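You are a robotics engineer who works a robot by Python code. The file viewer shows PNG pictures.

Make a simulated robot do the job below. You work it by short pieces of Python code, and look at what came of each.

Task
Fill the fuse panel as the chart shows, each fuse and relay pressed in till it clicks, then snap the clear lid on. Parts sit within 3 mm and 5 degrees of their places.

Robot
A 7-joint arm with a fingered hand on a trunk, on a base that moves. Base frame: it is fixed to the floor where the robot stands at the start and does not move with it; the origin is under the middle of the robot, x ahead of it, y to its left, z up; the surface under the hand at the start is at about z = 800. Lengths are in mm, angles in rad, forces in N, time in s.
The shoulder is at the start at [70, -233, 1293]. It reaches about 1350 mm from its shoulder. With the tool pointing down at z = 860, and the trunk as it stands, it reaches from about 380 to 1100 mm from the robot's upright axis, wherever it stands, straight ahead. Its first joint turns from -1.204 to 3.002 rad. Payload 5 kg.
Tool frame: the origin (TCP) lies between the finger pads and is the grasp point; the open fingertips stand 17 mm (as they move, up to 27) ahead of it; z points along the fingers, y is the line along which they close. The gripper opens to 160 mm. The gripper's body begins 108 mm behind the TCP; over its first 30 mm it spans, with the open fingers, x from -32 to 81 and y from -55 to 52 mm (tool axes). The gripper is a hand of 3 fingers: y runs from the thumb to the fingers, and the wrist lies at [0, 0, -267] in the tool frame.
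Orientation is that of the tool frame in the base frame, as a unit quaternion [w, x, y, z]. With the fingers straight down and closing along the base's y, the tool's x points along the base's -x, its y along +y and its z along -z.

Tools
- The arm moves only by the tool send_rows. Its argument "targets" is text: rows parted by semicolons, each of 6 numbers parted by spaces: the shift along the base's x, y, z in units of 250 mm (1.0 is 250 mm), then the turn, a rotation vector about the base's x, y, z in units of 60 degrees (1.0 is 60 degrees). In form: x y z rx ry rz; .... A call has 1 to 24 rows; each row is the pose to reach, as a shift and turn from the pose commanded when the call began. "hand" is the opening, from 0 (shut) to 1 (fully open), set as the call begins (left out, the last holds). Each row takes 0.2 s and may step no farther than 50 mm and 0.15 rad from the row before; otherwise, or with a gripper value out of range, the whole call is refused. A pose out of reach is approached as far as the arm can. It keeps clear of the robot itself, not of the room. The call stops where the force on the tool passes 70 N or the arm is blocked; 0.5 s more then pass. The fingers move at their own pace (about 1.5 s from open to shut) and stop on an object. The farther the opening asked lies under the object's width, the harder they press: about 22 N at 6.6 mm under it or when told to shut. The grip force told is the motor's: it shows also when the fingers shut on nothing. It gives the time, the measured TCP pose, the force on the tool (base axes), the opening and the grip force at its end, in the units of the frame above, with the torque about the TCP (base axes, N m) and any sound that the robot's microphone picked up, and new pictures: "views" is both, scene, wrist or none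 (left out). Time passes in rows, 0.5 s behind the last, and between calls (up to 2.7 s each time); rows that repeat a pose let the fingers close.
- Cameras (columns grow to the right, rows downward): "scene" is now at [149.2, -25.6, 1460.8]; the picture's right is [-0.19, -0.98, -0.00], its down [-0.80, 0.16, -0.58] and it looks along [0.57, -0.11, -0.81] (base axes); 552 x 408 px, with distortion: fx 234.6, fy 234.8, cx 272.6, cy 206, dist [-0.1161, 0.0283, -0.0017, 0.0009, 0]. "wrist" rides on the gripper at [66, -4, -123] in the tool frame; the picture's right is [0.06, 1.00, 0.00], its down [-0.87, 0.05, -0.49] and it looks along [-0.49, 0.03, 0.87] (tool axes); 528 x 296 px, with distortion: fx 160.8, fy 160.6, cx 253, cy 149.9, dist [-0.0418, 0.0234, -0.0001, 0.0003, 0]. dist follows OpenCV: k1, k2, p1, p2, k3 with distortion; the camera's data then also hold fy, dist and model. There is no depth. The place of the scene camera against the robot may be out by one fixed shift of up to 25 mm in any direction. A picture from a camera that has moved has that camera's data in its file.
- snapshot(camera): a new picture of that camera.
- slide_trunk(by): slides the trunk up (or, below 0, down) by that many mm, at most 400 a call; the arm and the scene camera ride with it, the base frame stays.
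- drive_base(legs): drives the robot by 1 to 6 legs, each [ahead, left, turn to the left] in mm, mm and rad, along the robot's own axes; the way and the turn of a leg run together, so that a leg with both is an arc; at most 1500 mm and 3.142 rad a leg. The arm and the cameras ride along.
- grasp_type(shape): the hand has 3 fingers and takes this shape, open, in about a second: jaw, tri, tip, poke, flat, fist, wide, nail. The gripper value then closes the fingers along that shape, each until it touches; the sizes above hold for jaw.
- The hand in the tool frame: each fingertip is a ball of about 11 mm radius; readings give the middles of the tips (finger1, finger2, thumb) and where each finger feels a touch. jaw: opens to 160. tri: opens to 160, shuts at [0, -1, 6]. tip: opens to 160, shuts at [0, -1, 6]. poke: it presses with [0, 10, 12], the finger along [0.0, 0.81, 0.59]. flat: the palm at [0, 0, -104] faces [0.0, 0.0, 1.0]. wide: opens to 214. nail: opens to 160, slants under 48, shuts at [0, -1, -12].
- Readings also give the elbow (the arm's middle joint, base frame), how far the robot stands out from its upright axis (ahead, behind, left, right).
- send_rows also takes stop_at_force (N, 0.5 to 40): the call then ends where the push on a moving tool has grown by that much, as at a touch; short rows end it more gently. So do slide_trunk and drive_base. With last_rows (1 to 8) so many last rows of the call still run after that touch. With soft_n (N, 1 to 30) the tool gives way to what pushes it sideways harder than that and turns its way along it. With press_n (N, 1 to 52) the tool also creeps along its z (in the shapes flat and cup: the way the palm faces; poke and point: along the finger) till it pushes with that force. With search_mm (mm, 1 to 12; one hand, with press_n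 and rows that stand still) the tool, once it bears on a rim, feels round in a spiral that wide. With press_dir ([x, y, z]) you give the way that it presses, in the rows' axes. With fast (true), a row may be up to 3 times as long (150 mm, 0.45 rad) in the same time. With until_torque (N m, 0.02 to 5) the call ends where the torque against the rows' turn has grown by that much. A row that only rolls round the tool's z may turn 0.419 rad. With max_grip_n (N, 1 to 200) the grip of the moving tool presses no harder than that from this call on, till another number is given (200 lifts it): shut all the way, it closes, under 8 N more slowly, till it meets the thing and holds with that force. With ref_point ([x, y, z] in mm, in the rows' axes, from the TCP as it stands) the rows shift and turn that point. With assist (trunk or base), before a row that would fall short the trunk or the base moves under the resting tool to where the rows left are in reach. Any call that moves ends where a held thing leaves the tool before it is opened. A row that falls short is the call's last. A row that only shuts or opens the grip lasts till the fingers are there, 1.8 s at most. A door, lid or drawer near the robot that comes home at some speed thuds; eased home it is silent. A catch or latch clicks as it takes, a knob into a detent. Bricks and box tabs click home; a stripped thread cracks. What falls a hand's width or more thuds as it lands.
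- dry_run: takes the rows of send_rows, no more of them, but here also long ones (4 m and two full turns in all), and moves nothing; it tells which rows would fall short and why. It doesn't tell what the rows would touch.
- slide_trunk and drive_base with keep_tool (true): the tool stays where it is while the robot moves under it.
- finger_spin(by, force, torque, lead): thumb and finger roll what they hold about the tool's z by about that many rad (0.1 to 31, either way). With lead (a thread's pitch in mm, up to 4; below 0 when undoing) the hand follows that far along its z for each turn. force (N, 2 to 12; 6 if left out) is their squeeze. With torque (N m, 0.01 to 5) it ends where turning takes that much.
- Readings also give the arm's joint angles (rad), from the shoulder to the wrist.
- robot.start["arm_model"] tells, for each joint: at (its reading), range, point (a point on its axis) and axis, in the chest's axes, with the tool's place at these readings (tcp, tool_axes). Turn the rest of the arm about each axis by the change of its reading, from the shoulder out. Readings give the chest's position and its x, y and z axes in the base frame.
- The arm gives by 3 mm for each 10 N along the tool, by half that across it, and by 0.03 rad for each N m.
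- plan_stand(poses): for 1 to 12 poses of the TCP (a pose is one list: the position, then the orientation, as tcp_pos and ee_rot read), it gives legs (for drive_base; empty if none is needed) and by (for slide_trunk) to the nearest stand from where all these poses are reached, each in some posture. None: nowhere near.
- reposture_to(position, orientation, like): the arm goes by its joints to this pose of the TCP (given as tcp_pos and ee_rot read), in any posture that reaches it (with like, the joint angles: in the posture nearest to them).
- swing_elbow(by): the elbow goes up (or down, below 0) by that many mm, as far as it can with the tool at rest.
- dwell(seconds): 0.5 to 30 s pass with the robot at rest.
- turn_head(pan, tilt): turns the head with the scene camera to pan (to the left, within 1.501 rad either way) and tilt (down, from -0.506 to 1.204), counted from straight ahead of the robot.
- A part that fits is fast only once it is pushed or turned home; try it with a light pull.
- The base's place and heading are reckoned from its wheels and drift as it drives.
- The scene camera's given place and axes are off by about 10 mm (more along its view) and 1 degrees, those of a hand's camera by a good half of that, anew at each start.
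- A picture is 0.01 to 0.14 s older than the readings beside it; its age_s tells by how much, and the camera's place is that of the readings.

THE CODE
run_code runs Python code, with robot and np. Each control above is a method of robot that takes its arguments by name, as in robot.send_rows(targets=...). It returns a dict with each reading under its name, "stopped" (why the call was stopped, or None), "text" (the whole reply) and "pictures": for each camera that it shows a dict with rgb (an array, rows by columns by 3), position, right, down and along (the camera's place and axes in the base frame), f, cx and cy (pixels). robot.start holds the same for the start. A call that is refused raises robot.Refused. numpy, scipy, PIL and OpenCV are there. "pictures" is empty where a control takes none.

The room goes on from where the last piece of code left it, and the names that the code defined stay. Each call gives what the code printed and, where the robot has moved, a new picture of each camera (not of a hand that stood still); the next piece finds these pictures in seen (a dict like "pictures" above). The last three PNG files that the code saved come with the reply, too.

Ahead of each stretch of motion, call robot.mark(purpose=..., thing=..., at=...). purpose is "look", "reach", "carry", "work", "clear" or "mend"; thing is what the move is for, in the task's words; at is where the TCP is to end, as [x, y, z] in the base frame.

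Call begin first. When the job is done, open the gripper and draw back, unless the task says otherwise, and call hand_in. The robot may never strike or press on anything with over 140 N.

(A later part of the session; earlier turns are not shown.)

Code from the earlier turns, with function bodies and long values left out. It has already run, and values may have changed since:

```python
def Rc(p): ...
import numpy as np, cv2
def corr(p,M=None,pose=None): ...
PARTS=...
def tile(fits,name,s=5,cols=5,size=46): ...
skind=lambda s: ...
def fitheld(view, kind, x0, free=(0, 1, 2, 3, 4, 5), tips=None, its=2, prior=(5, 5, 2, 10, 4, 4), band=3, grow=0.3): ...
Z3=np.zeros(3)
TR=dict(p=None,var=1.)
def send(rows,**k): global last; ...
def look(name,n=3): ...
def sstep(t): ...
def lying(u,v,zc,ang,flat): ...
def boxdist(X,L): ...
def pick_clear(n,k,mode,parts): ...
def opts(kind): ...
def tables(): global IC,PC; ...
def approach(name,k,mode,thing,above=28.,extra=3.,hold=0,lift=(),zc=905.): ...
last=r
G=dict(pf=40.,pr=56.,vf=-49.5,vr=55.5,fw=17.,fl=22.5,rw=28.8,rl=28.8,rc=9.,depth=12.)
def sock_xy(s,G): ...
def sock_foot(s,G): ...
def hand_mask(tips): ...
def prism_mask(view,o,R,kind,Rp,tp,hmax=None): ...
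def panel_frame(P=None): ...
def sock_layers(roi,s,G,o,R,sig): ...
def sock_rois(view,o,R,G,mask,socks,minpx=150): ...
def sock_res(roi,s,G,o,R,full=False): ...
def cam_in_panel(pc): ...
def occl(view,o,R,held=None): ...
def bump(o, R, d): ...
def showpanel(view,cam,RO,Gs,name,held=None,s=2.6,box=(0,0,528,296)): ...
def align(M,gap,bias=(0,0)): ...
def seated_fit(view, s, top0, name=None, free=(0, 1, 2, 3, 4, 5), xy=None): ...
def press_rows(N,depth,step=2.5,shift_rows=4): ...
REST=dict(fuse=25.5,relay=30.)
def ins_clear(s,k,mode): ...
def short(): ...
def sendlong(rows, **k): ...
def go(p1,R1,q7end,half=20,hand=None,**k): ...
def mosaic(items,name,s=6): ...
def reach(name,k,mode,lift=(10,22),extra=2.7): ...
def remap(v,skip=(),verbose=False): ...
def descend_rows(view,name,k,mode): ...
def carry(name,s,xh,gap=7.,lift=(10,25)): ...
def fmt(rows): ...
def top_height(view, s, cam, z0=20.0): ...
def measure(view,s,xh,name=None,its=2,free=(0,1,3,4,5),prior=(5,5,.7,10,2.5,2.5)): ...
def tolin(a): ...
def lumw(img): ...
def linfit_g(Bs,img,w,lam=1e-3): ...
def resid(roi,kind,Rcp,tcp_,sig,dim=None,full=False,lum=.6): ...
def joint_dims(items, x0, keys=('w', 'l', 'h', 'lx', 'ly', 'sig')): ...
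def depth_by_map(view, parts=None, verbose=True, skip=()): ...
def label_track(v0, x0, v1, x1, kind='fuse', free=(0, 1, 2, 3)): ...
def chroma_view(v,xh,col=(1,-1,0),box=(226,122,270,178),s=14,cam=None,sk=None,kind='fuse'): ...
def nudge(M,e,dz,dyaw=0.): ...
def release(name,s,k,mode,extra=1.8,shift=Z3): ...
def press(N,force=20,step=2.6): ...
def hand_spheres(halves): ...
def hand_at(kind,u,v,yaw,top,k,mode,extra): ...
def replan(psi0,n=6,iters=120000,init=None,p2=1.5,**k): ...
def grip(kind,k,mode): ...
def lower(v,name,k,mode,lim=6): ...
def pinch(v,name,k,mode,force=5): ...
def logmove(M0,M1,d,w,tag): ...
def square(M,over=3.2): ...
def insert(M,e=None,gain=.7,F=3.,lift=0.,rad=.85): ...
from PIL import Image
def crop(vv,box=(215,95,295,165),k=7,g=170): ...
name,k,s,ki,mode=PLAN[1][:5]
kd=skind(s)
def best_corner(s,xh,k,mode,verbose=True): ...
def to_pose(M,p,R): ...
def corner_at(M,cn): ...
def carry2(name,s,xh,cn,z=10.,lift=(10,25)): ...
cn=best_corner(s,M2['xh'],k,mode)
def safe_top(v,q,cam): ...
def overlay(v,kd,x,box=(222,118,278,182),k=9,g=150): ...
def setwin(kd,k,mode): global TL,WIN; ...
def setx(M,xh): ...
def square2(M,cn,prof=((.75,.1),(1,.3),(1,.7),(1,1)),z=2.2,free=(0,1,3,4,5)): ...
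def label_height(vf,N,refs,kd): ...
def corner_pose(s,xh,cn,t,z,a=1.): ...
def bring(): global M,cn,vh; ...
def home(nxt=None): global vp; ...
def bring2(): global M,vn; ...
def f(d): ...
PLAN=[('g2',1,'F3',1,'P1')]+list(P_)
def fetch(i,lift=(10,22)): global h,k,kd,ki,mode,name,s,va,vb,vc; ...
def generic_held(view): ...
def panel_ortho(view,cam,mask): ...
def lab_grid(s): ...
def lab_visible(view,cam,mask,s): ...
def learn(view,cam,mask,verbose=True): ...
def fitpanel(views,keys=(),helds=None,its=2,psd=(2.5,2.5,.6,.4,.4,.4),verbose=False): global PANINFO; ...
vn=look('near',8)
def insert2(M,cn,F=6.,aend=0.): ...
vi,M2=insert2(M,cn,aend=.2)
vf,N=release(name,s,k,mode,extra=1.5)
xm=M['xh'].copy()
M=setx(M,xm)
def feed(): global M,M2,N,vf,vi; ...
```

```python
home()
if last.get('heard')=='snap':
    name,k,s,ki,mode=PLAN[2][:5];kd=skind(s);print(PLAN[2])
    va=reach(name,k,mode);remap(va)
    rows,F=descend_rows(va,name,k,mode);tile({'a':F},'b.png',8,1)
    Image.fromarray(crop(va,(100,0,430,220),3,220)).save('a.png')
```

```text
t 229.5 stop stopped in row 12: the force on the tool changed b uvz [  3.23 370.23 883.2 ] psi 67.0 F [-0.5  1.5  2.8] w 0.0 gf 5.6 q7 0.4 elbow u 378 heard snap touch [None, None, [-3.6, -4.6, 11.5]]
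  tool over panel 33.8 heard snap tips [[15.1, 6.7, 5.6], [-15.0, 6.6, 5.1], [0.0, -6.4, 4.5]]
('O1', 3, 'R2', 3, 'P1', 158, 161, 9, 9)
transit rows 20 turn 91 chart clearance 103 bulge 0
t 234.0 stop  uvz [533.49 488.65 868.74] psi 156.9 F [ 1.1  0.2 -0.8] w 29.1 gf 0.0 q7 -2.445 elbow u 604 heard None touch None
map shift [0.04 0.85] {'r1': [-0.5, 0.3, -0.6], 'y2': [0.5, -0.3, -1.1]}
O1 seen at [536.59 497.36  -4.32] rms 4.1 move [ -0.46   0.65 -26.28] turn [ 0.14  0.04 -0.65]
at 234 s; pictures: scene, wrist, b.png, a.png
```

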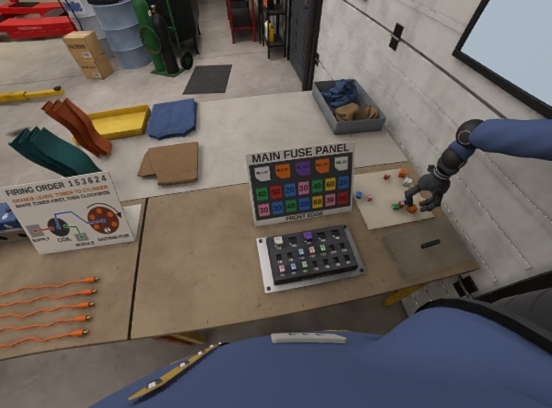

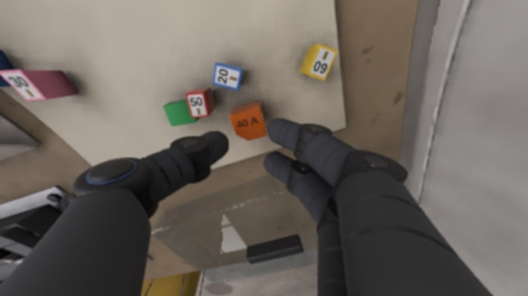

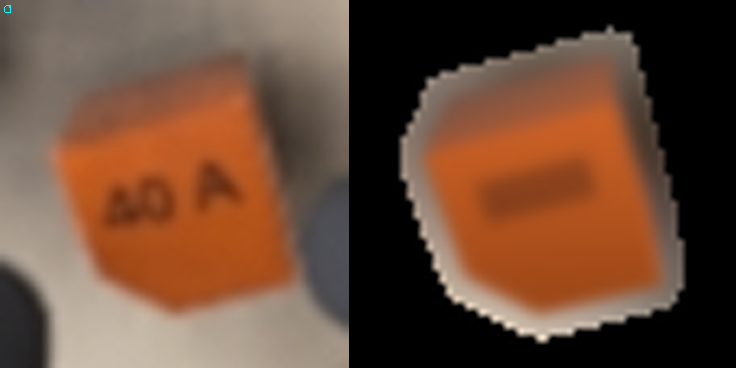

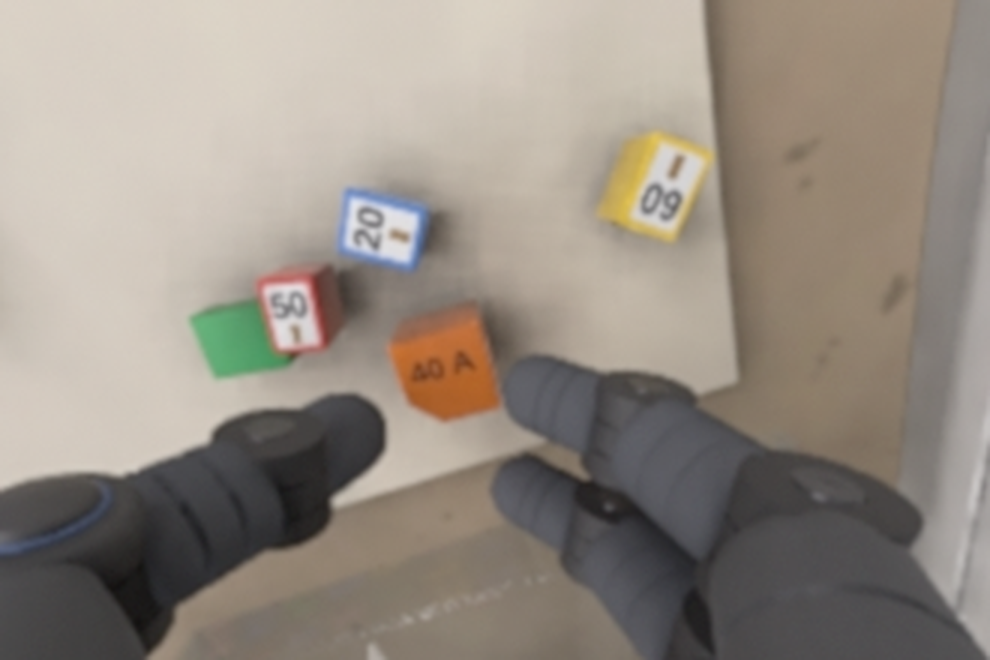

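```python
VL=[va]
vb=lower(va,name,k,mode);vc,h=pinch(vb,name,k,mode);VL.append(vb)
tile({'a':h},'b.png',8,1)
```

```text
by the map: ['r1', 'b4', 'O1', 'y2'] camera off [ 0.13 -1.89 -1.38] sd z 0.5 worst px 0.27 tool over fuse tops 30.2
O1 seen at [536.87 497.89  -4.29] rms 4.1 move [ -0.17   1.17 -24.9 ] turn [ 0.14  0.04 -0.62]
t 235.6 stop  uvz [534.1  489.48 842.61] psi 156.9 F [0.6 0.6 1. ] w 29.1 gf 0.0 q7 -2.459 elbow u 602 heard None touch None
  by the map: ['r1', 'O1'] camera off [ 0.93 -2.25 -0.26] sd z 0.86 worst px 0.19 tool over fuse tops 5.13
before the pinch off by [ 0.51 -1.21 -0.63 -1.89] rms 4.9
t 237.6 stop  uvz [533.65 489.88 842.71] psi 156.9 F [-0.   0.7  0.1] w 14.7 gf 5.0 q7 -2.457 elbow u 602 heard None touch [[12.0, 14.9, 6.1], [-5.9, 0.6, 5.7], [3.8, -11.5, 4.9]]
held [   8.94    0.18    0.17 -250.08    3.72    3.15] rms 4.3 tips [[15.2, 23.1, 5.7], [-15.4, 4.1, 5.3], [-0.3, -21.6, 4.0]]
at 238 s; pictures: scene, wrist, b.png
```

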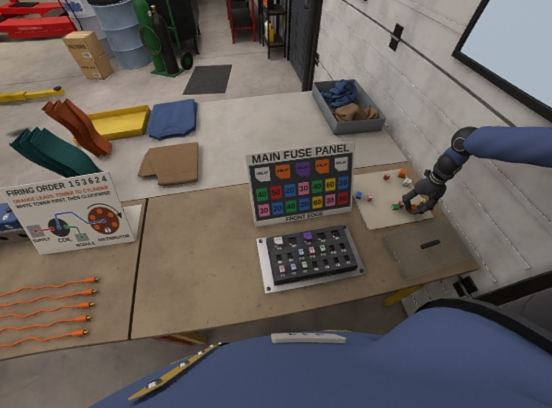

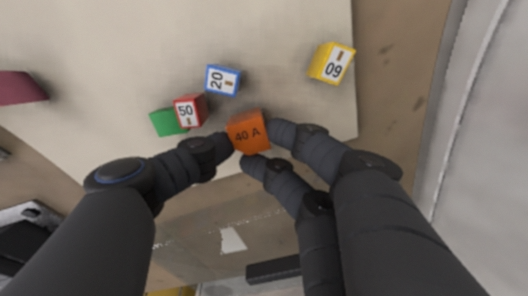

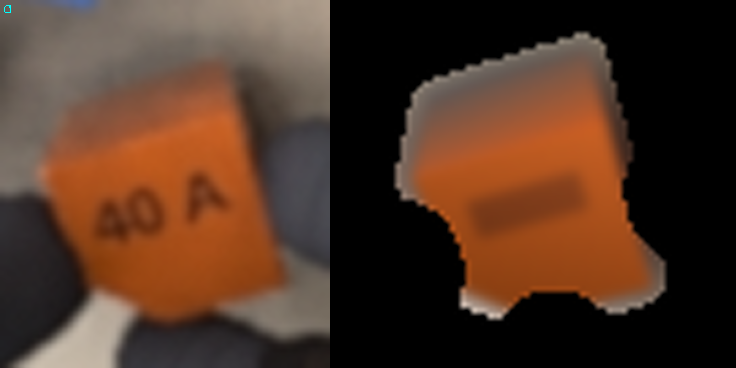

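```python
r_=robot.snapshot(camera='wrist');print({a:b for a,b in r_.items() if a not in('pictures','text')})
v2=look('shut2',4)
print(label_track(vc,h['x'],v2,h['x'],kind='relay'))
h2=fitheld(v2,kd,h['x'],grow=-.5,free=(0,1,3,4,5),prior=(5,5,.7,10,2,1.2));print(h2['x'])
Image.fromarray(np.hstack([crop(x,(215,95,295,185),6,200) for x in (vb,vc,v2)])).save('a.png')
```

```text
{'stopped': None, 'taken': ''}
(array([   8.95,    0.18,    0.15, -250.03,    3.72,    3.15]), 0.44)
[   8.94    0.18    0.17 -250.08    3.72    3.15]
at 238 s; pictures: a.png
```

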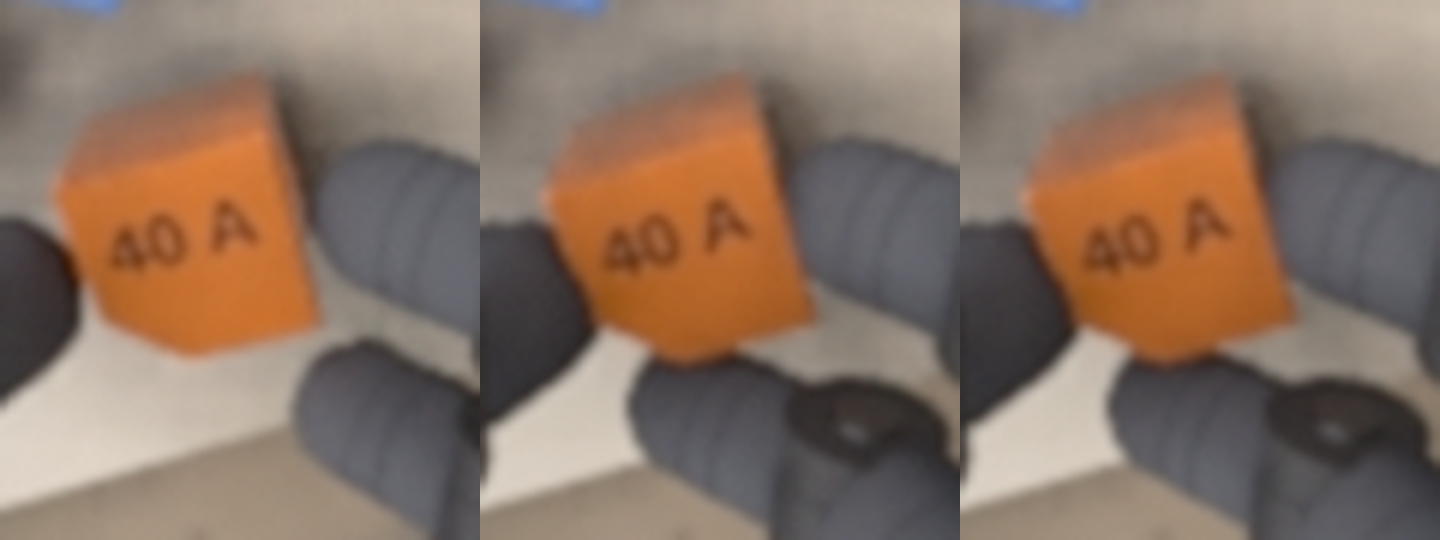

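```python
h['x'][5]=1.0
bring2()
```

```text
corner clearances {(1, 1): 3.1, (1, -1): 3.1, (-1, 1): 0.4} -> (1, 1)
transit rows 20 turn 4 chart clearance 104 bulge 0
t 241.9 stop  uvz [-13.29 421.47 897.37] psi 160.8 F [ 0.6  0.2 -0.9] w 14.0 gf 5.3 q7 -1.372 elbow u 389 heard None touch [[12.2, 15.2, 6.2], [-5.1, 1.2, 4.6], [3.8, -11.9, 5.8]]
held [   9.2    -0.16    0.17 -249.78    2.65    0.36] rms 5.0 | foot [-0.68 -1.15 14.54] top [ 1.58  0.92 46.39] turn [-3.7   4.07  0.12] | sockets 9 panel [ 44.82 374.13 850.3 ] [-0.03  0.04  0.78]
corner [-0.9  -1.29 11.01]
{'F12': None, 'F11': None, 'R1': 20.9, 'R3': 21.3, 'F1': 15.9, 'F2': 16.0, 'F3': None, 'F10': None}
t 243.1 stop  uvz [-13.72 421.42 889.17] psi 160.8 F [ 0.5  0.  -0.4] w 14.0 gf 4.8 q7 -1.388 elbow u 386 heard None touch [[12.0, 14.4, 5.7], [-5.5, 1.1, 5.2], [4.0, -12.1, 4.9]]
held [   9.18   -0.2     0.17 -250.11    2.79    0.92] rms 4.9 | foot [-1.31 -1.83  4.87] top [ 1.02  0.2  36.72] turn [-3.65  4.16 -0.24] | sockets 11 panel [ 45.02 374.52 851.47] [-0.09  0.05  0.88]
   square asked [-0.06  0.44 -8.6 ] [-0.5   0.13 -0.1 ] miss [-0.47 -1.15 -0.99] [-0.    0.04  0.1 ]
  corner at [-1.44 -2.06  1.33] want [-1.  -1.2]
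at 243 s; pictures: scene, wrist, b.png, a.png
```

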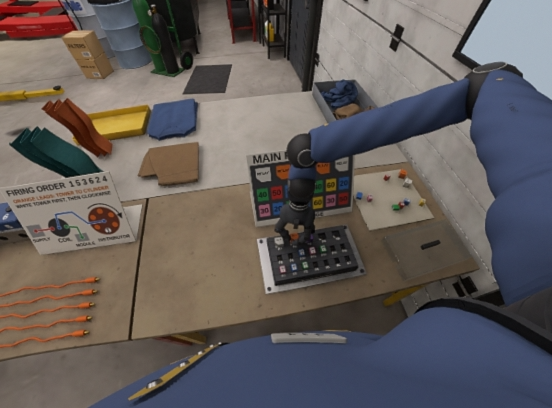

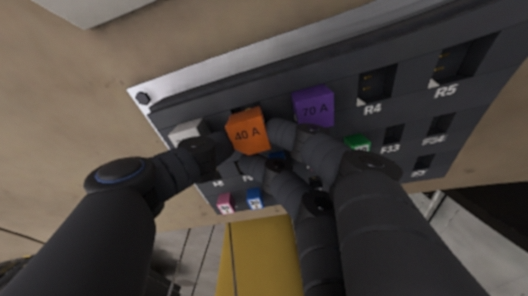

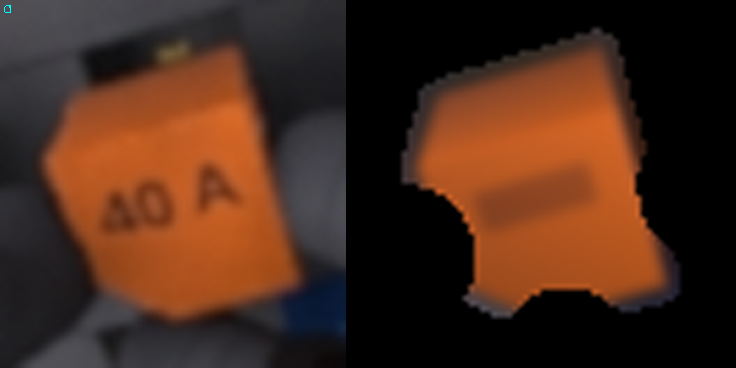

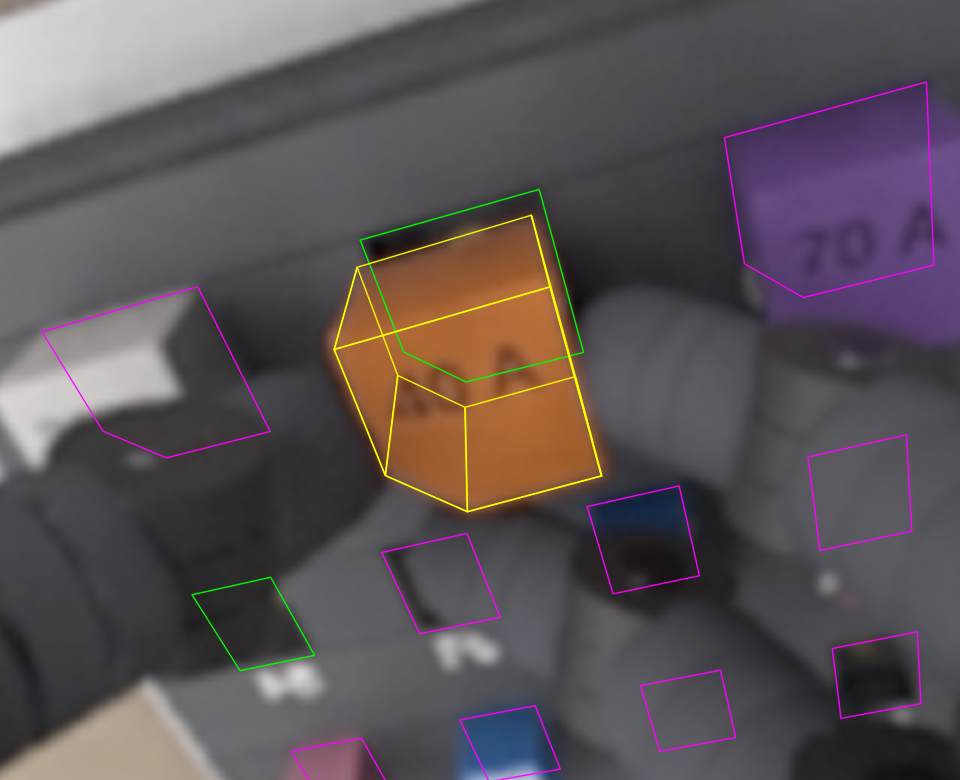

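```python
def zfuse(M):
    # weigh the picture's height against the arm's own reading
    dz=(M['Ppan'][2]-850.3)*.5;M=dict(M);M['ptool']=M['ptool']+[0,0,dz];return setx(M,M['xh'])
M=zfuse(M);print(corner_at(M,cn))
feed()
```

```text
[-1.44 -2.06  1.91]
t 245.4 stop  uvz [-14.16 421.11 880.82] psi 160.8 F [-1.4 -0.   0.7] w 13.2 gf 3.4 q7 -1.299 elbow u 359 heard None touch [[12.4, 14.4, 6.2], None, [3.0, -14.0, 4.6]]
held [   9.03   -0.91    0.17 -250.45    2.79    0.92] rms 4.5 | foot [-0.07  1.42 -1.15] top [ 0.04  1.36 30.85] turn [ 0.11  0.21 -0.43] | sockets 11 panel [ 45.02 373.23 850.28] [-0.12 -0.21  0.77]
   insert asked [-0.48 -0.25 -8.77] [ 3.65 -4.16  0.24] miss [0.19 1.27 1.58] [ 0.1  0.2 -0.1]
label in hand [   9.3    -1.     -0.25 -250.64] was [   9.18   -0.2     0.17 -250.11] 2.22
t 247.5 stop  uvz [-14.15 420.64 900.88] psi 160.9 F [0.3 0.1 0.4] w 27.9 gf 0.0 q7 -1.272 elbow u 362 heard None touch None
R2 top at [ 0.09  0.57 30.29] sd [0.1  0.07 0.  ] turn [0.95 0.56 0.88] rms 3.7 tool [-2.51 -8.53 49.52]
at 248 s; pictures: scene, wrist, a.png, b.png
```

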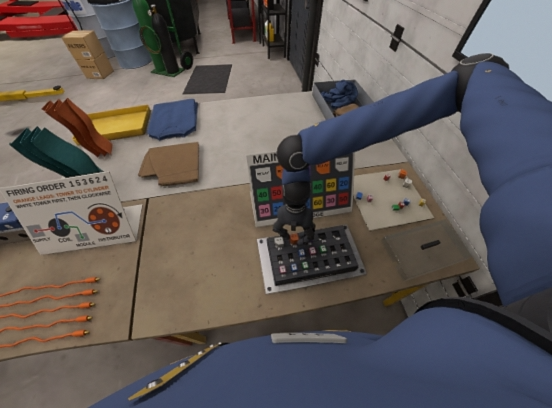

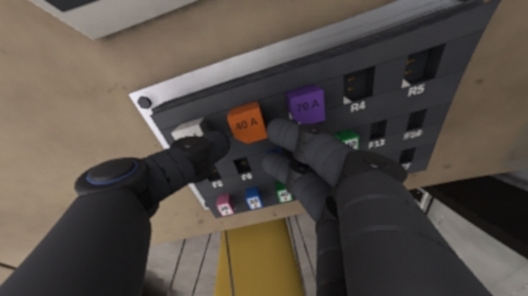

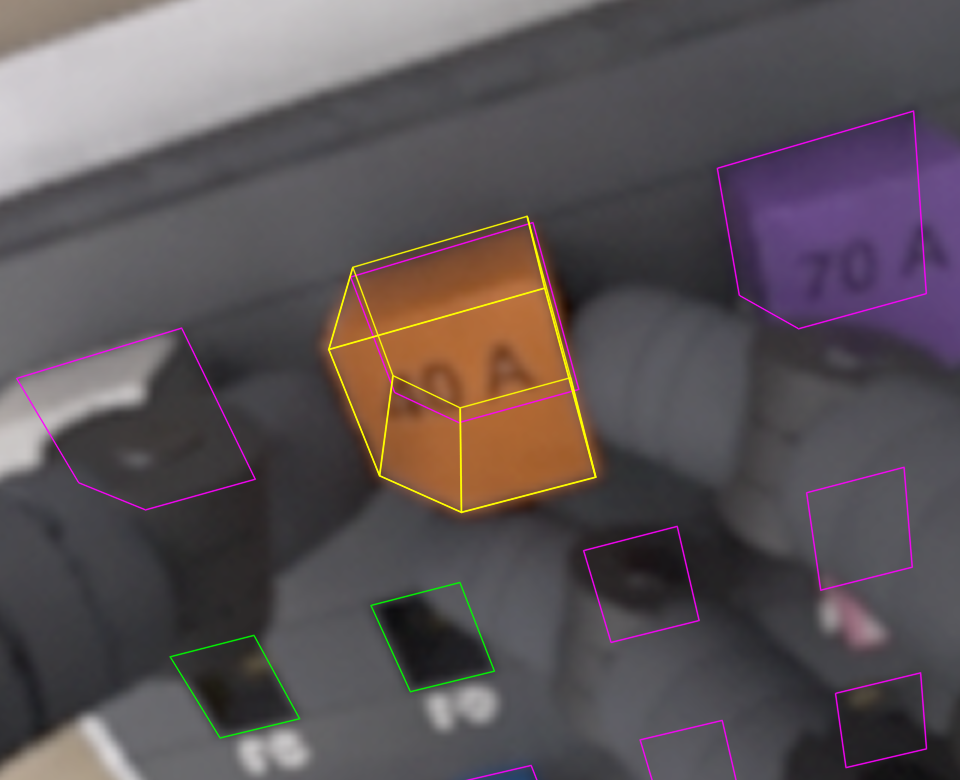

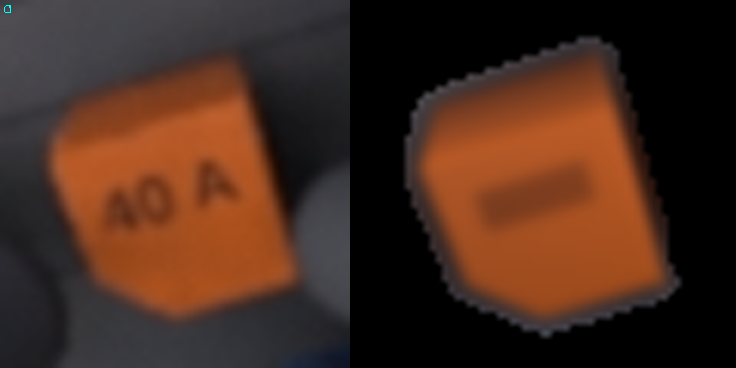

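```python
home(3)
```

```text
t 250.7 stop stopped in row 12: the force on the tool changed b uvz [ -6.99 428.73 890.5 ] psi 160.8 F [-1.   1.1  3. ] w 0.0 gf 4.7 q7 -1.316 elbow u 371 heard snap touch [None, None, [1.5, -3.9, 12.1]]
  tool over panel 39.2 heard snap tips [[14.7, 8.1, 6.0], [-15.6, 5.5, 6.0], [0.0, -6.1, 4.1]]
('b4', 2, 'F4', 2, 'P2', 170, 112, 9, 9)
transit rows 20 turn 9 chart clearance 70 bulge 0
t 255.0 stop  uvz [537.55 549.67 864.33] psi 170.0 F [-0.9 -0.7 -0.6] w 22.6 gf 0.0 q7 -2.686 elbow u 585 heard None touch None
  by the map: ['p1', 'b4'] camera off [ 1.   -2.32 -1.22] sd z 0.56 worst px 0.11 tool over fuse tops 25.63
b4 seen at [533.31 542.32  56.59] rms 3.5 move [ -3.19   0.21 -24.83] turn [ 0.09  0.04 -1.2 ]
t 256.6 stop  uvz [535.01 549.37 838.2 ] psi 169.2 F [ 0.7 -0.3  0.5] w 22.6 gf 0.1 q7 -2.669 elbow u 584 heard None touch None
  by the map: ['r1', 'b4'] camera off [ 0.23 -2.22  0.31] sd z 1.26 worst px 0.07 tool over fuse tops 1.35
before the pinch off by [ 0.92  0.52 -0.55  0.12] rms 4.4
t 257.9 stop  uvz [535.42 549.81 838.51] psi 169.2 F [-0.2  0.7 -0.5] w 12.5 gf 4.8 q7 -2.67 elbow u 580 heard None touch [None, [-11.0, 9.6, 7.1], [-4.5, -10.3, 5.3]]
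held [  -6.32   -1.68    0.25 -205.75    0.67   -0.18] rms 4.2 tips [[14.7, 7.7, 6.0], [-14.9, 16.7, 7.3], [-0.1, -21.4, 4.7]]
at 258 s; pictures: scene, wrist, b.png
```

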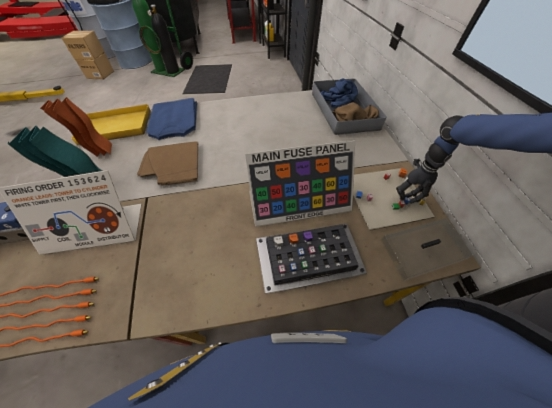

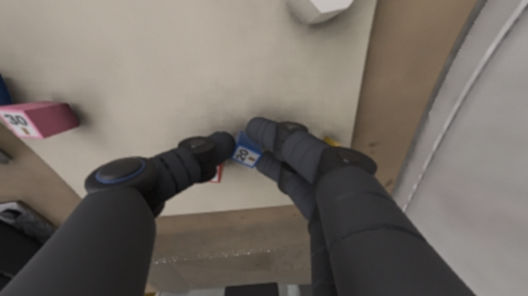

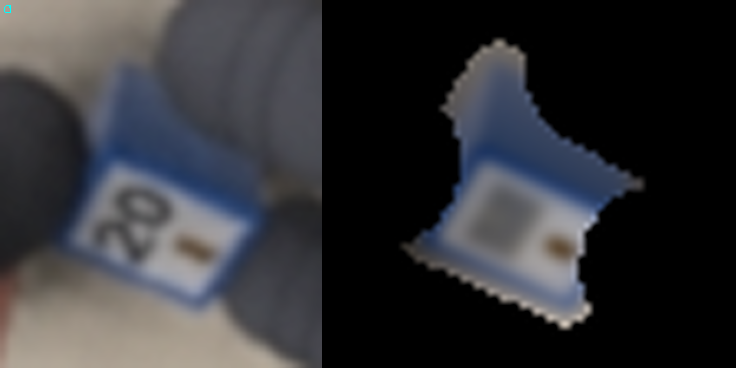

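```python
bring2()
```

```text
corner clearances {(1, 1): 3.2, (1, -1): 5.5, (-1, 1): 2.8, (-1, -1): 5.4} -> (1, 1)
transit rows 19 turn -52 chart clearance 102 bulge 0
t 262.4 stop  uvz [ 52.95 327.2  891.19] psi 116.6 F [-0.4  0.4 -1.2] w 12.8 gf 5.0 q7 -0.7 elbow u 483 heard None touch [None, [-12.1, 9.7, 5.7], [-3.0, -11.0, 5.2]]
held [  -6.43   -1.21    0.25 -206.16    2.96   -1.66] rms 7.3 | foot [-3.22 -1.62 14.47] top [ 0.91 -0.21 41.62] turn [-3.    8.62 -0.85] | sockets 8 panel [ 45.43 374.4  850.2 ] [-0.1  -0.01  1.01]
corner [-3.48 -1.87 10.88]
{'F12': 16.5, 'F11': 16.9, 'R1': None, 'R3': 23.1, 'F1': 16.5, 'F2': 16.5, 'F3': 17.0, 'F10': None, 'R2': 21.5}
t 263.5 stop  uvz [ 54.77 329.14 882.87] psi 117.9 F [-0.6 -0.2 -0.2] w 12.8 gf 5.2 q7 -0.703 elbow u 470 heard None touch [None, [-11.8, 10.1, 5.9], [-4.2, -10.8, 5.5]]
held [  -6.46   -1.25    0.25 -206.03    2.96   -1.66] rms 5.8 | foot [-1.19 -1.05  6.2 ] top [ 2.37  1.24 33.37] turn [-4.77  7.47  0.38] | sockets 7 panel [ 45.61 374.59 849.67] [-0.18 -0.31  0.97]
   square asked [ 1.32  1.68 -8.46] [-1.44 -1.09  0.99] miss [ 0.15 -0.13  0.28] [-0.26 -0.03  0.27]
  corner at [-1.63 -1.23  2.45] want [-1.7 -1. ]
at 264 s; pictures: scene, wrist, b.png, a.png
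```

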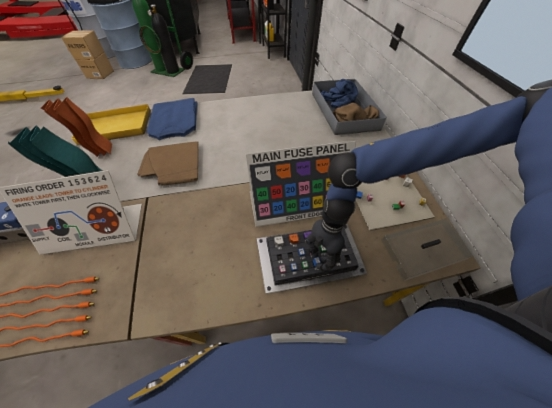

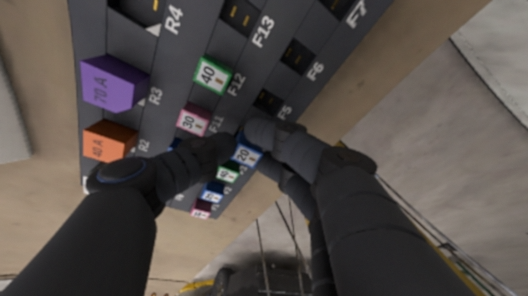

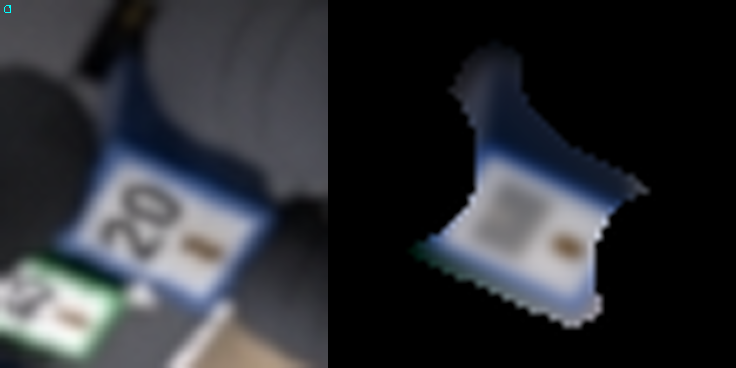

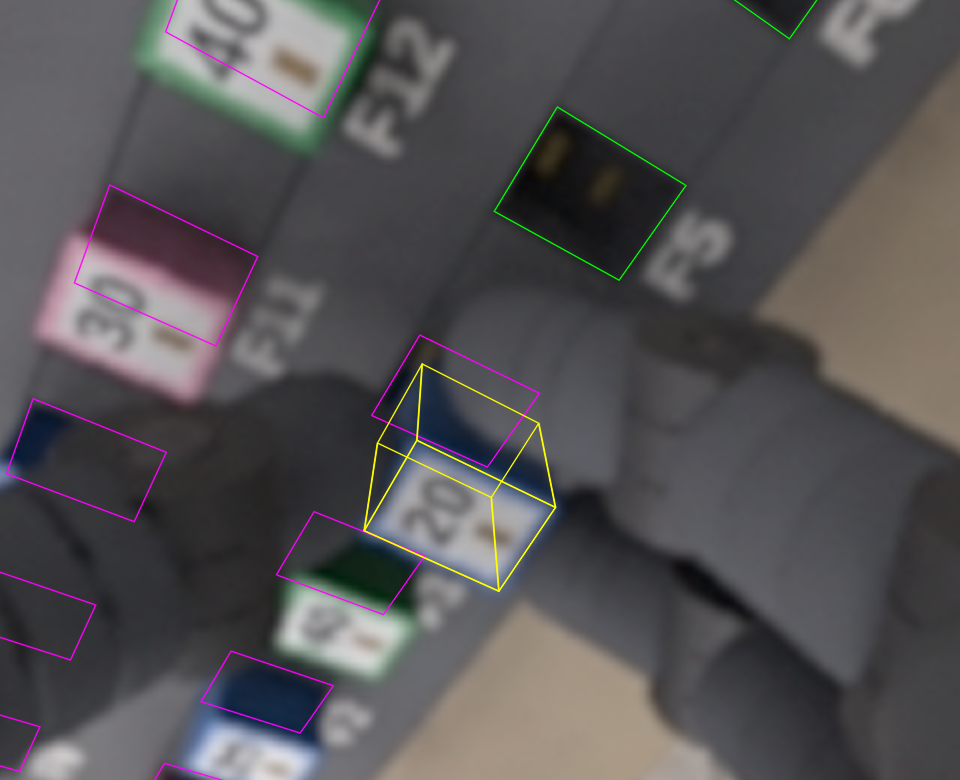

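```python
xm=M['xh'].copy();xm[4:]=[2.2,-.7];M=zfuse(setx(M,xm));print(corner_at(M,cn))
measure(vn,s,M['xh'],free=(0,1,3));learn(vn,M['cam'],PANINFO['mask'])
feed()
```

```text
[-1.01 -1.35  2.19]
held [  -6.46   -1.25    0.25 -206.01    2.2    -0.7 ] rms 5.7 | foot [-0.62 -1.17  6.13] top [ 2.37  1.24 33.36] turn [-5.01  6.27  0.48] | sockets 7 panel [ 45.61 374.59 849.68] [-0.18 -0.31  0.97]
  learnt labels ['F6', 'F13']
t 265.7 stop  uvz [ 52.57 328.13 875.93] psi 116.8 F [0.3 0.5 2.2] w 12.9 gf 5.2 q7 -0.529 elbow u 437 heard None touch [None, [-11.8, 9.7, 5.4], [-3.3, -11.6, 4.8]]
held [  -6.95   -1.34    0.25 -205.15    2.2    -0.7 ] rms 4.6 | foot [-0.15  0.43 -2.28] top [-0.02  0.38 25.22] turn [0.11 0.27 0.72] | sockets 11 panel [ 45.33 374.59 850.07] [-0.17 -0.03  0.91]
   insert asked [-2.35 -0.74 -7.21] [ 5.02 -6.27 -0.46] miss [ 0.47 -0.05  0.2 ] [ 0.09  0.26 -0.18]
label in hand [  -5.85   -1.25   -1.39 -206.02] was [  -6.46   -1.25    0.25 -206.03] 3.19
t 267.8 stop  uvz [ 52.97 327.92 895.84] psi 116.8 F [-0.5 -0.4  0.7] w 20.5 gf 0.1 q7 -0.499 elbow u 436 heard None touch None
F4 top at [ 0.17  0.06 25.5 ] sd [0.09 0.09 0.  ] turn [2.06 4.75 0.13] rms 4.8 tool [ 7.75  1.89 45.83]
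at 268 s; pictures: scene, wrist, a.png, b.png
```

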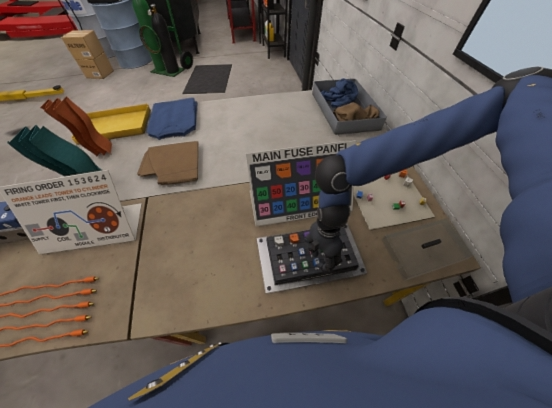

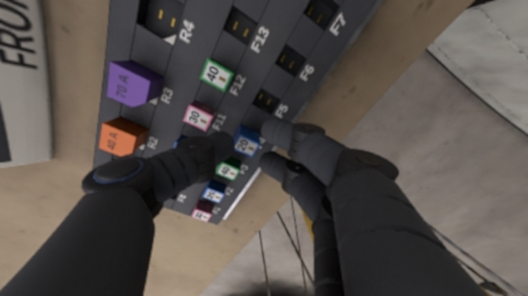

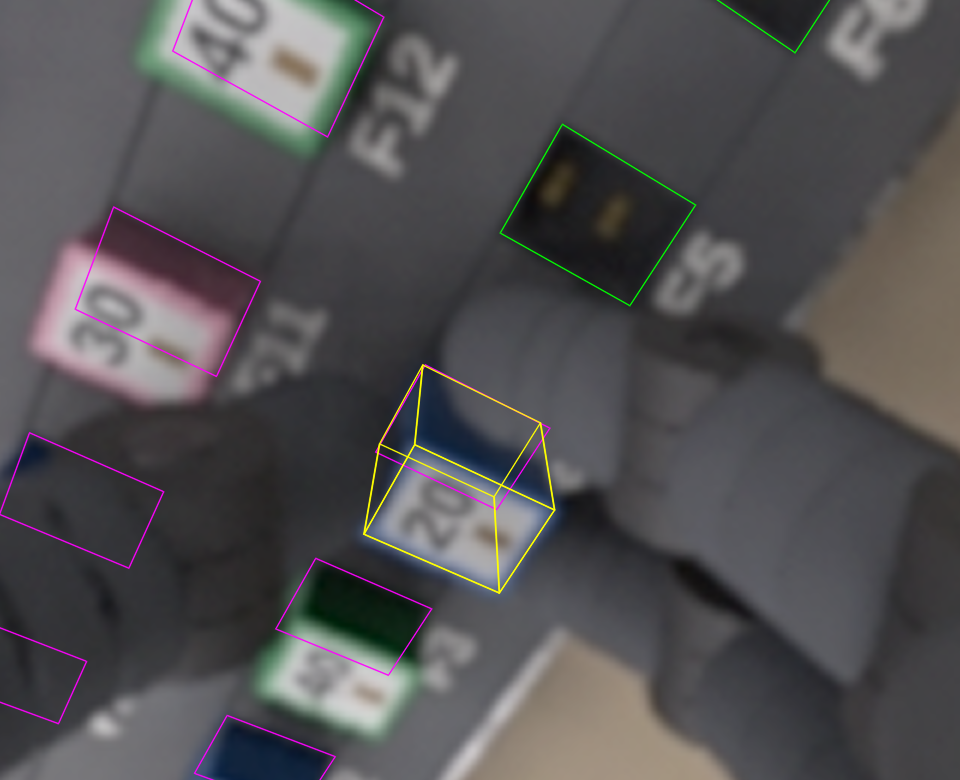

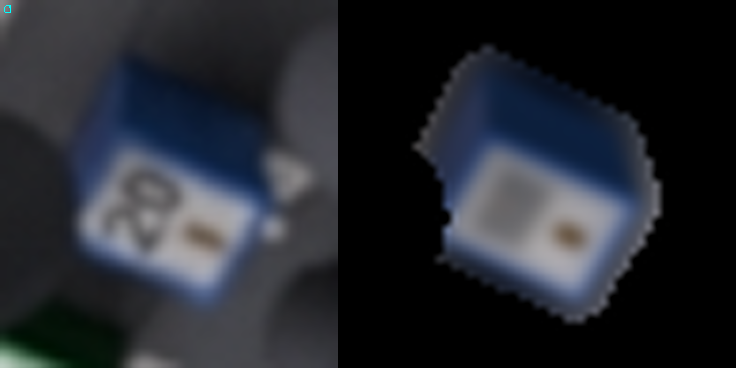

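```python
learn(vf,fitpanel([vf['est']])[0][0],PANINFO['mask'])
home(4)
```

```text
learnt labels ['F7']
t 270.9 stop stopped in row 12: the force on the tool changed b uvz [ 47.87 321.49 884.4 ] psi 116.9 F [-0.1  1.6  3.5] w 0.0 gf 4.9 q7 -0.497 elbow u 432 heard snap touch [None, None, [-2.9, -5.6, 12.0]]
  tool over panel 34.0 heard snap tips [[14.5, 4.9, 6.0], [-15.0, 5.0, 6.3], [-0.1, -8.0, 1.9]]
('W2', 2, 'R5', 2, 'P1', 118, 71, 9, 9)
transit rows 21 turn 1 chart clearance 62 bulge 0
t 275.4 stop  uvz [586.26 633.16 868.6 ] psi 118.1 F [-1.   0.3  0.5] w 28.2 gf 0.1 q7 -1.908 elbow u 552 heard None touch None
map shift [-1.55  1.27] {'W2': [0.7, 0.3, -0.5], 'O2': [-0.7, -0.3, -1.0]}
  by the map: ['W2', 'O2'] camera off [ 0.65 -3.55  0.93] sd z 1.17 worst px 0.47 tool over fuse tops 32.58
W2 seen at [591.66 641.78  47.28] rms 3.6 move [ -2.15   4.47 -27.28] turn [ 0.37 -0.06 -0.19]
t 277.1 stop  uvz [584.03 637.38 842.29] psi 118.1 F [ 0.3 -0.2  0.4] w 28.2 gf 0.1 q7 -1.906 elbow u 543 heard None touch None
  by the map: ['W2', 'O2'] camera off [-0.03 -3.2  -2.19] sd z 0.69 worst px 0.14 tool over fuse tops 2.6
before the pinch off by [-0.47  1.25 -1.9  -1.9 ] rms 4.8
t 278.4 stop  uvz [584.02 636.39 841.89] psi 118.1 F [-0.1  0.9  0.6] w 16.8 gf 5.0 q7 -1.906 elbow u 544 heard None touch [[12.1, 13.5, 6.1], None, [3.9, -12.7, 5.3]]
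held [   8.63   -0.36   -1.1  -160.38    1.91   -2.46] rms 4.9 tips [[14.8, 22.6, 6.9], [-14.6, 7.4, 6.1], [-0.2, -22.7, 3.7]]
at 278 s; pictures: scene, wrist, b.png
```

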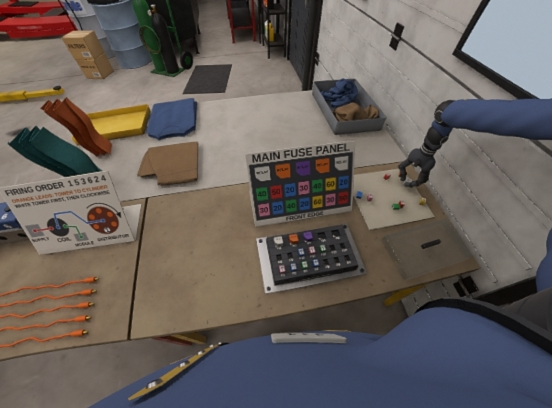

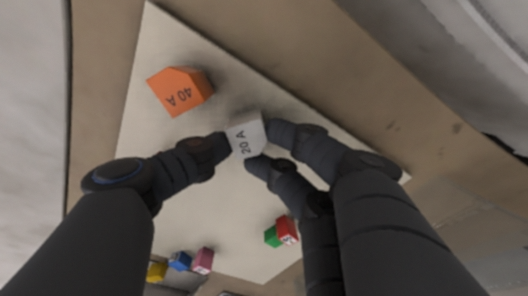

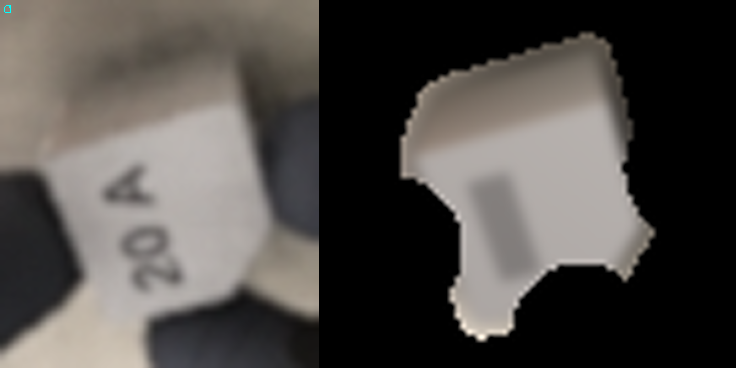

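```python
def lower(v,name,k,mode,lim=6):
    # few parts are left to gauge the height by, so the arm's reading (with its measured offset) sets it
    pc=v['est'];kd_=PARTS[name][0];ztip={'fuse':838.15,'relay':842.5}[kd_]
    zr=TR['p'][2];v['est']=corr(pc,pose=(np.array(pc['position'])+[0,0,-.9],Rc(pc)))
    rows,F=descend_rows(v,name,k,mode);sc=(ztip-zr)/rows[-1][0][2];rows=[(np.r_[d[:2],d[2]*sc],w) for d,w in rows]
    if F['rms']>7 or np.linalg.norm(rows[-1][0][:2])>lim: tile({'a':F},'b.png',8,1);raise RuntimeError('fit doubtful')
    PARTS[name]=F['P']
    r=send(rows,stop_at_force=4);short()
    if r['stopped']: raise RuntimeError(r['stopped'])
    v2=look('low');v2['ztop']=float(TR['p'][2]-ztip);return v2
xs=h['x'].copy();xs[2]=-.35;xs[4:]=[2.3,-1.]
h=fitheld(vc,kd,xs,grow=-.5,free=(0,1,3));print(h['x'])
bring2()
```

```text
[   8.31   -0.37   -0.35 -160.88    2.3    -1.  ]
corner clearances {(1, 1): 9.2, (1, -1): 9.3, (-1, 1): 8.9} -> (1, -1)
transit rows 18 turn -46 chart clearance 53 bulge 0
t 282.4 stop  uvz [149.45 432.19 894.99] psi 71.9 F [0.1 1.  0. ] w 17.5 gf 5.1 q7 -0.183 elbow u 534 heard None touch [[11.9, 14.1, 6.5], None, [4.1, -13.6, 4.7]]
held [   8.23   -0.47   -0.35 -158.54    2.26   -2.72] rms 5.8 | foot [-2.63  0.12 13.11] top [ 0.1  -2.66 44.87] turn [5.09 4.8  2.51] | sockets 8 panel [ 45.98 374.2  850.11] [-0.17 -0.03  0.84]
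corner [-2.29 -0.98  9.08]
{'F12': None, 'F11': None, 'R1': 21.2, 'R3': 23.5, 'F1': None, 'F2': None, 'F3': None, 'F10': None, 'R2': 21.6, 'F4': None}
t 283.7 stop  uvz [150.06 433.18 887.94] psi 69.5 F [ 0.6 -0.5 -0.6] w 17.5 gf 5.4 q7 -0.134 elbow u 528 heard None touch [[12.0, 13.8, 6.2], None, [3.3, -12.6, 4.8]]
held [   8.28   -0.47   -0.35 -158.57    2.29   -2.34] rms 6.2 | foot [-1.76  0.93  7.05] top [ 0.29 -1.47 38.89] turn [4.31 3.66 0.02] | sockets 7 panel [ 46.43 374.04 849.47] [-0.45 -0.11  0.83]
   square asked [ 1.34  1.47 -7.27] [-0.99 -0.5  -2.5 ] miss [-1.1   0.08  1.17] [ 0.23 -0.17  0.03]
  corner at [-1.92 -1.14  3.47] want [-1.2 -1. ]
at 284 s; pictures: scene, wrist, b.png, a.png
```

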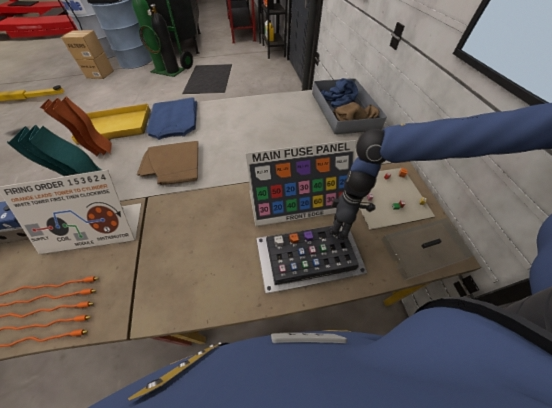

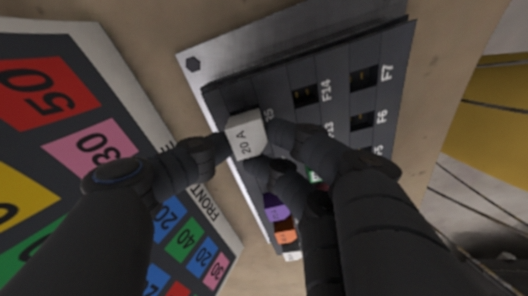

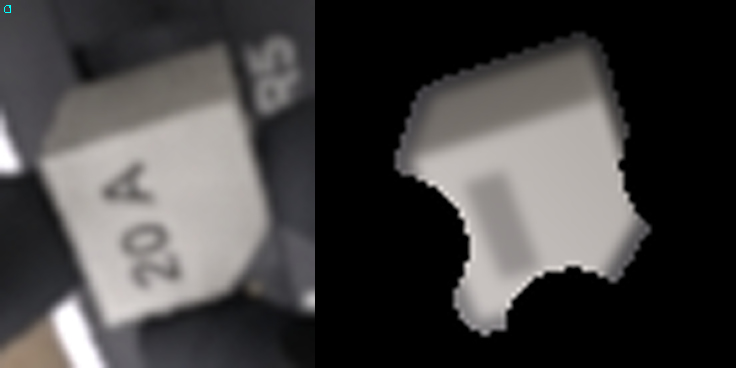

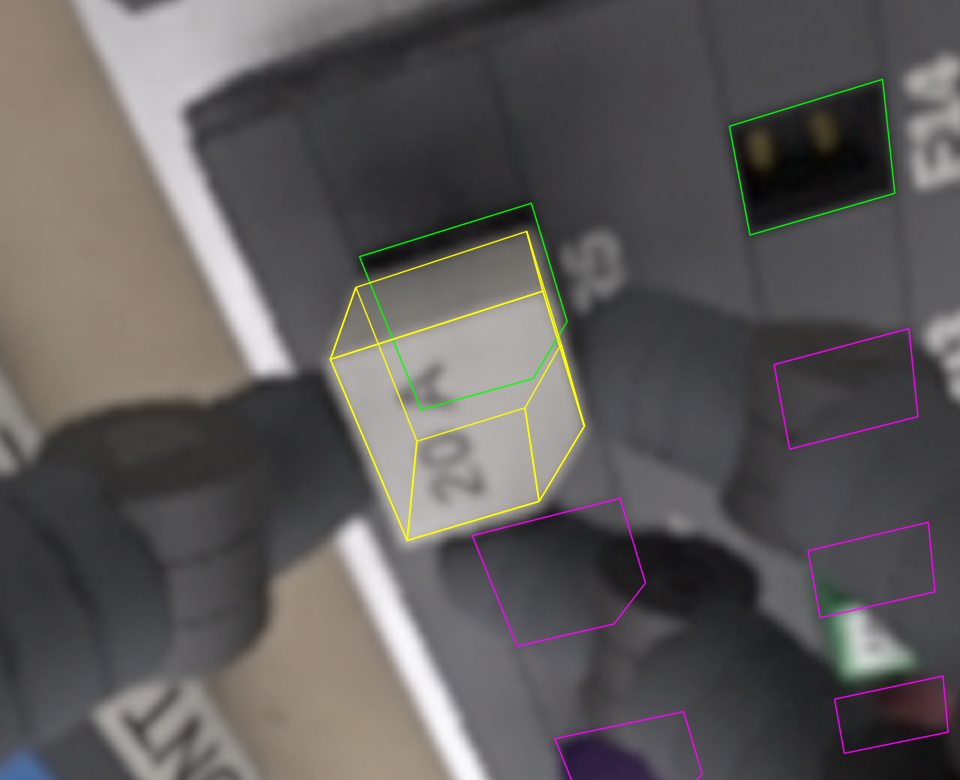

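```python
M=zfuse(M);print(corner_at(M,cn));feed()
```

```text
[-1.92 -1.14  3.06]
t 286.3 stop  uvz [149.67 434.15 878.2 ] psi 68.9 F [ 0.6 -0.6  0.4] w 17.5 gf 4.6 q7 -0.07 elbow u 501 heard None touch [[11.1, 14.5, 6.0], None, [3.8, -12.7, 5.1]]
held [   8.16   -0.63   -0.35 -159.11    2.29   -2.34] rms 6.2 | foot [ 0.3   0.43 -2.83] top [ 0.21  0.59 29.17] turn [-0.28 -0.16 -0.85] | sockets 6 panel [ 46.33 373.48 849.97] [-0.09 -0.03  0.87]
   insert asked [-0.26  0.9  -9.88] [-4.31 -3.66 -0.02] miss [ 0.28  0.98 -0.15] [-0.29 -0.14 -0.3 ]
  learnt labels ['F14']
label in hand [   8.49   -0.56   -0.79 -158.51] was [   8.28   -0.47   -0.35 -158.57] 2.12
t 288.3 stop  uvz [149.09 433.87 900.6 ] psi 68.9 F [ 0.1  0.3 -0.6] w 26.7 gf 0.0 q7 -0.051 elbow u 505 heard None touch None
R5 top at [ 0.03 -0.41 30.32] sd [0.14 0.08 0.  ] turn [ 5.76  3.58 -1.53] rms 5.6 tool [-8.86  1.9  49.1 ]
at 288 s; pictures: scene, wrist, a.png, b.png
```

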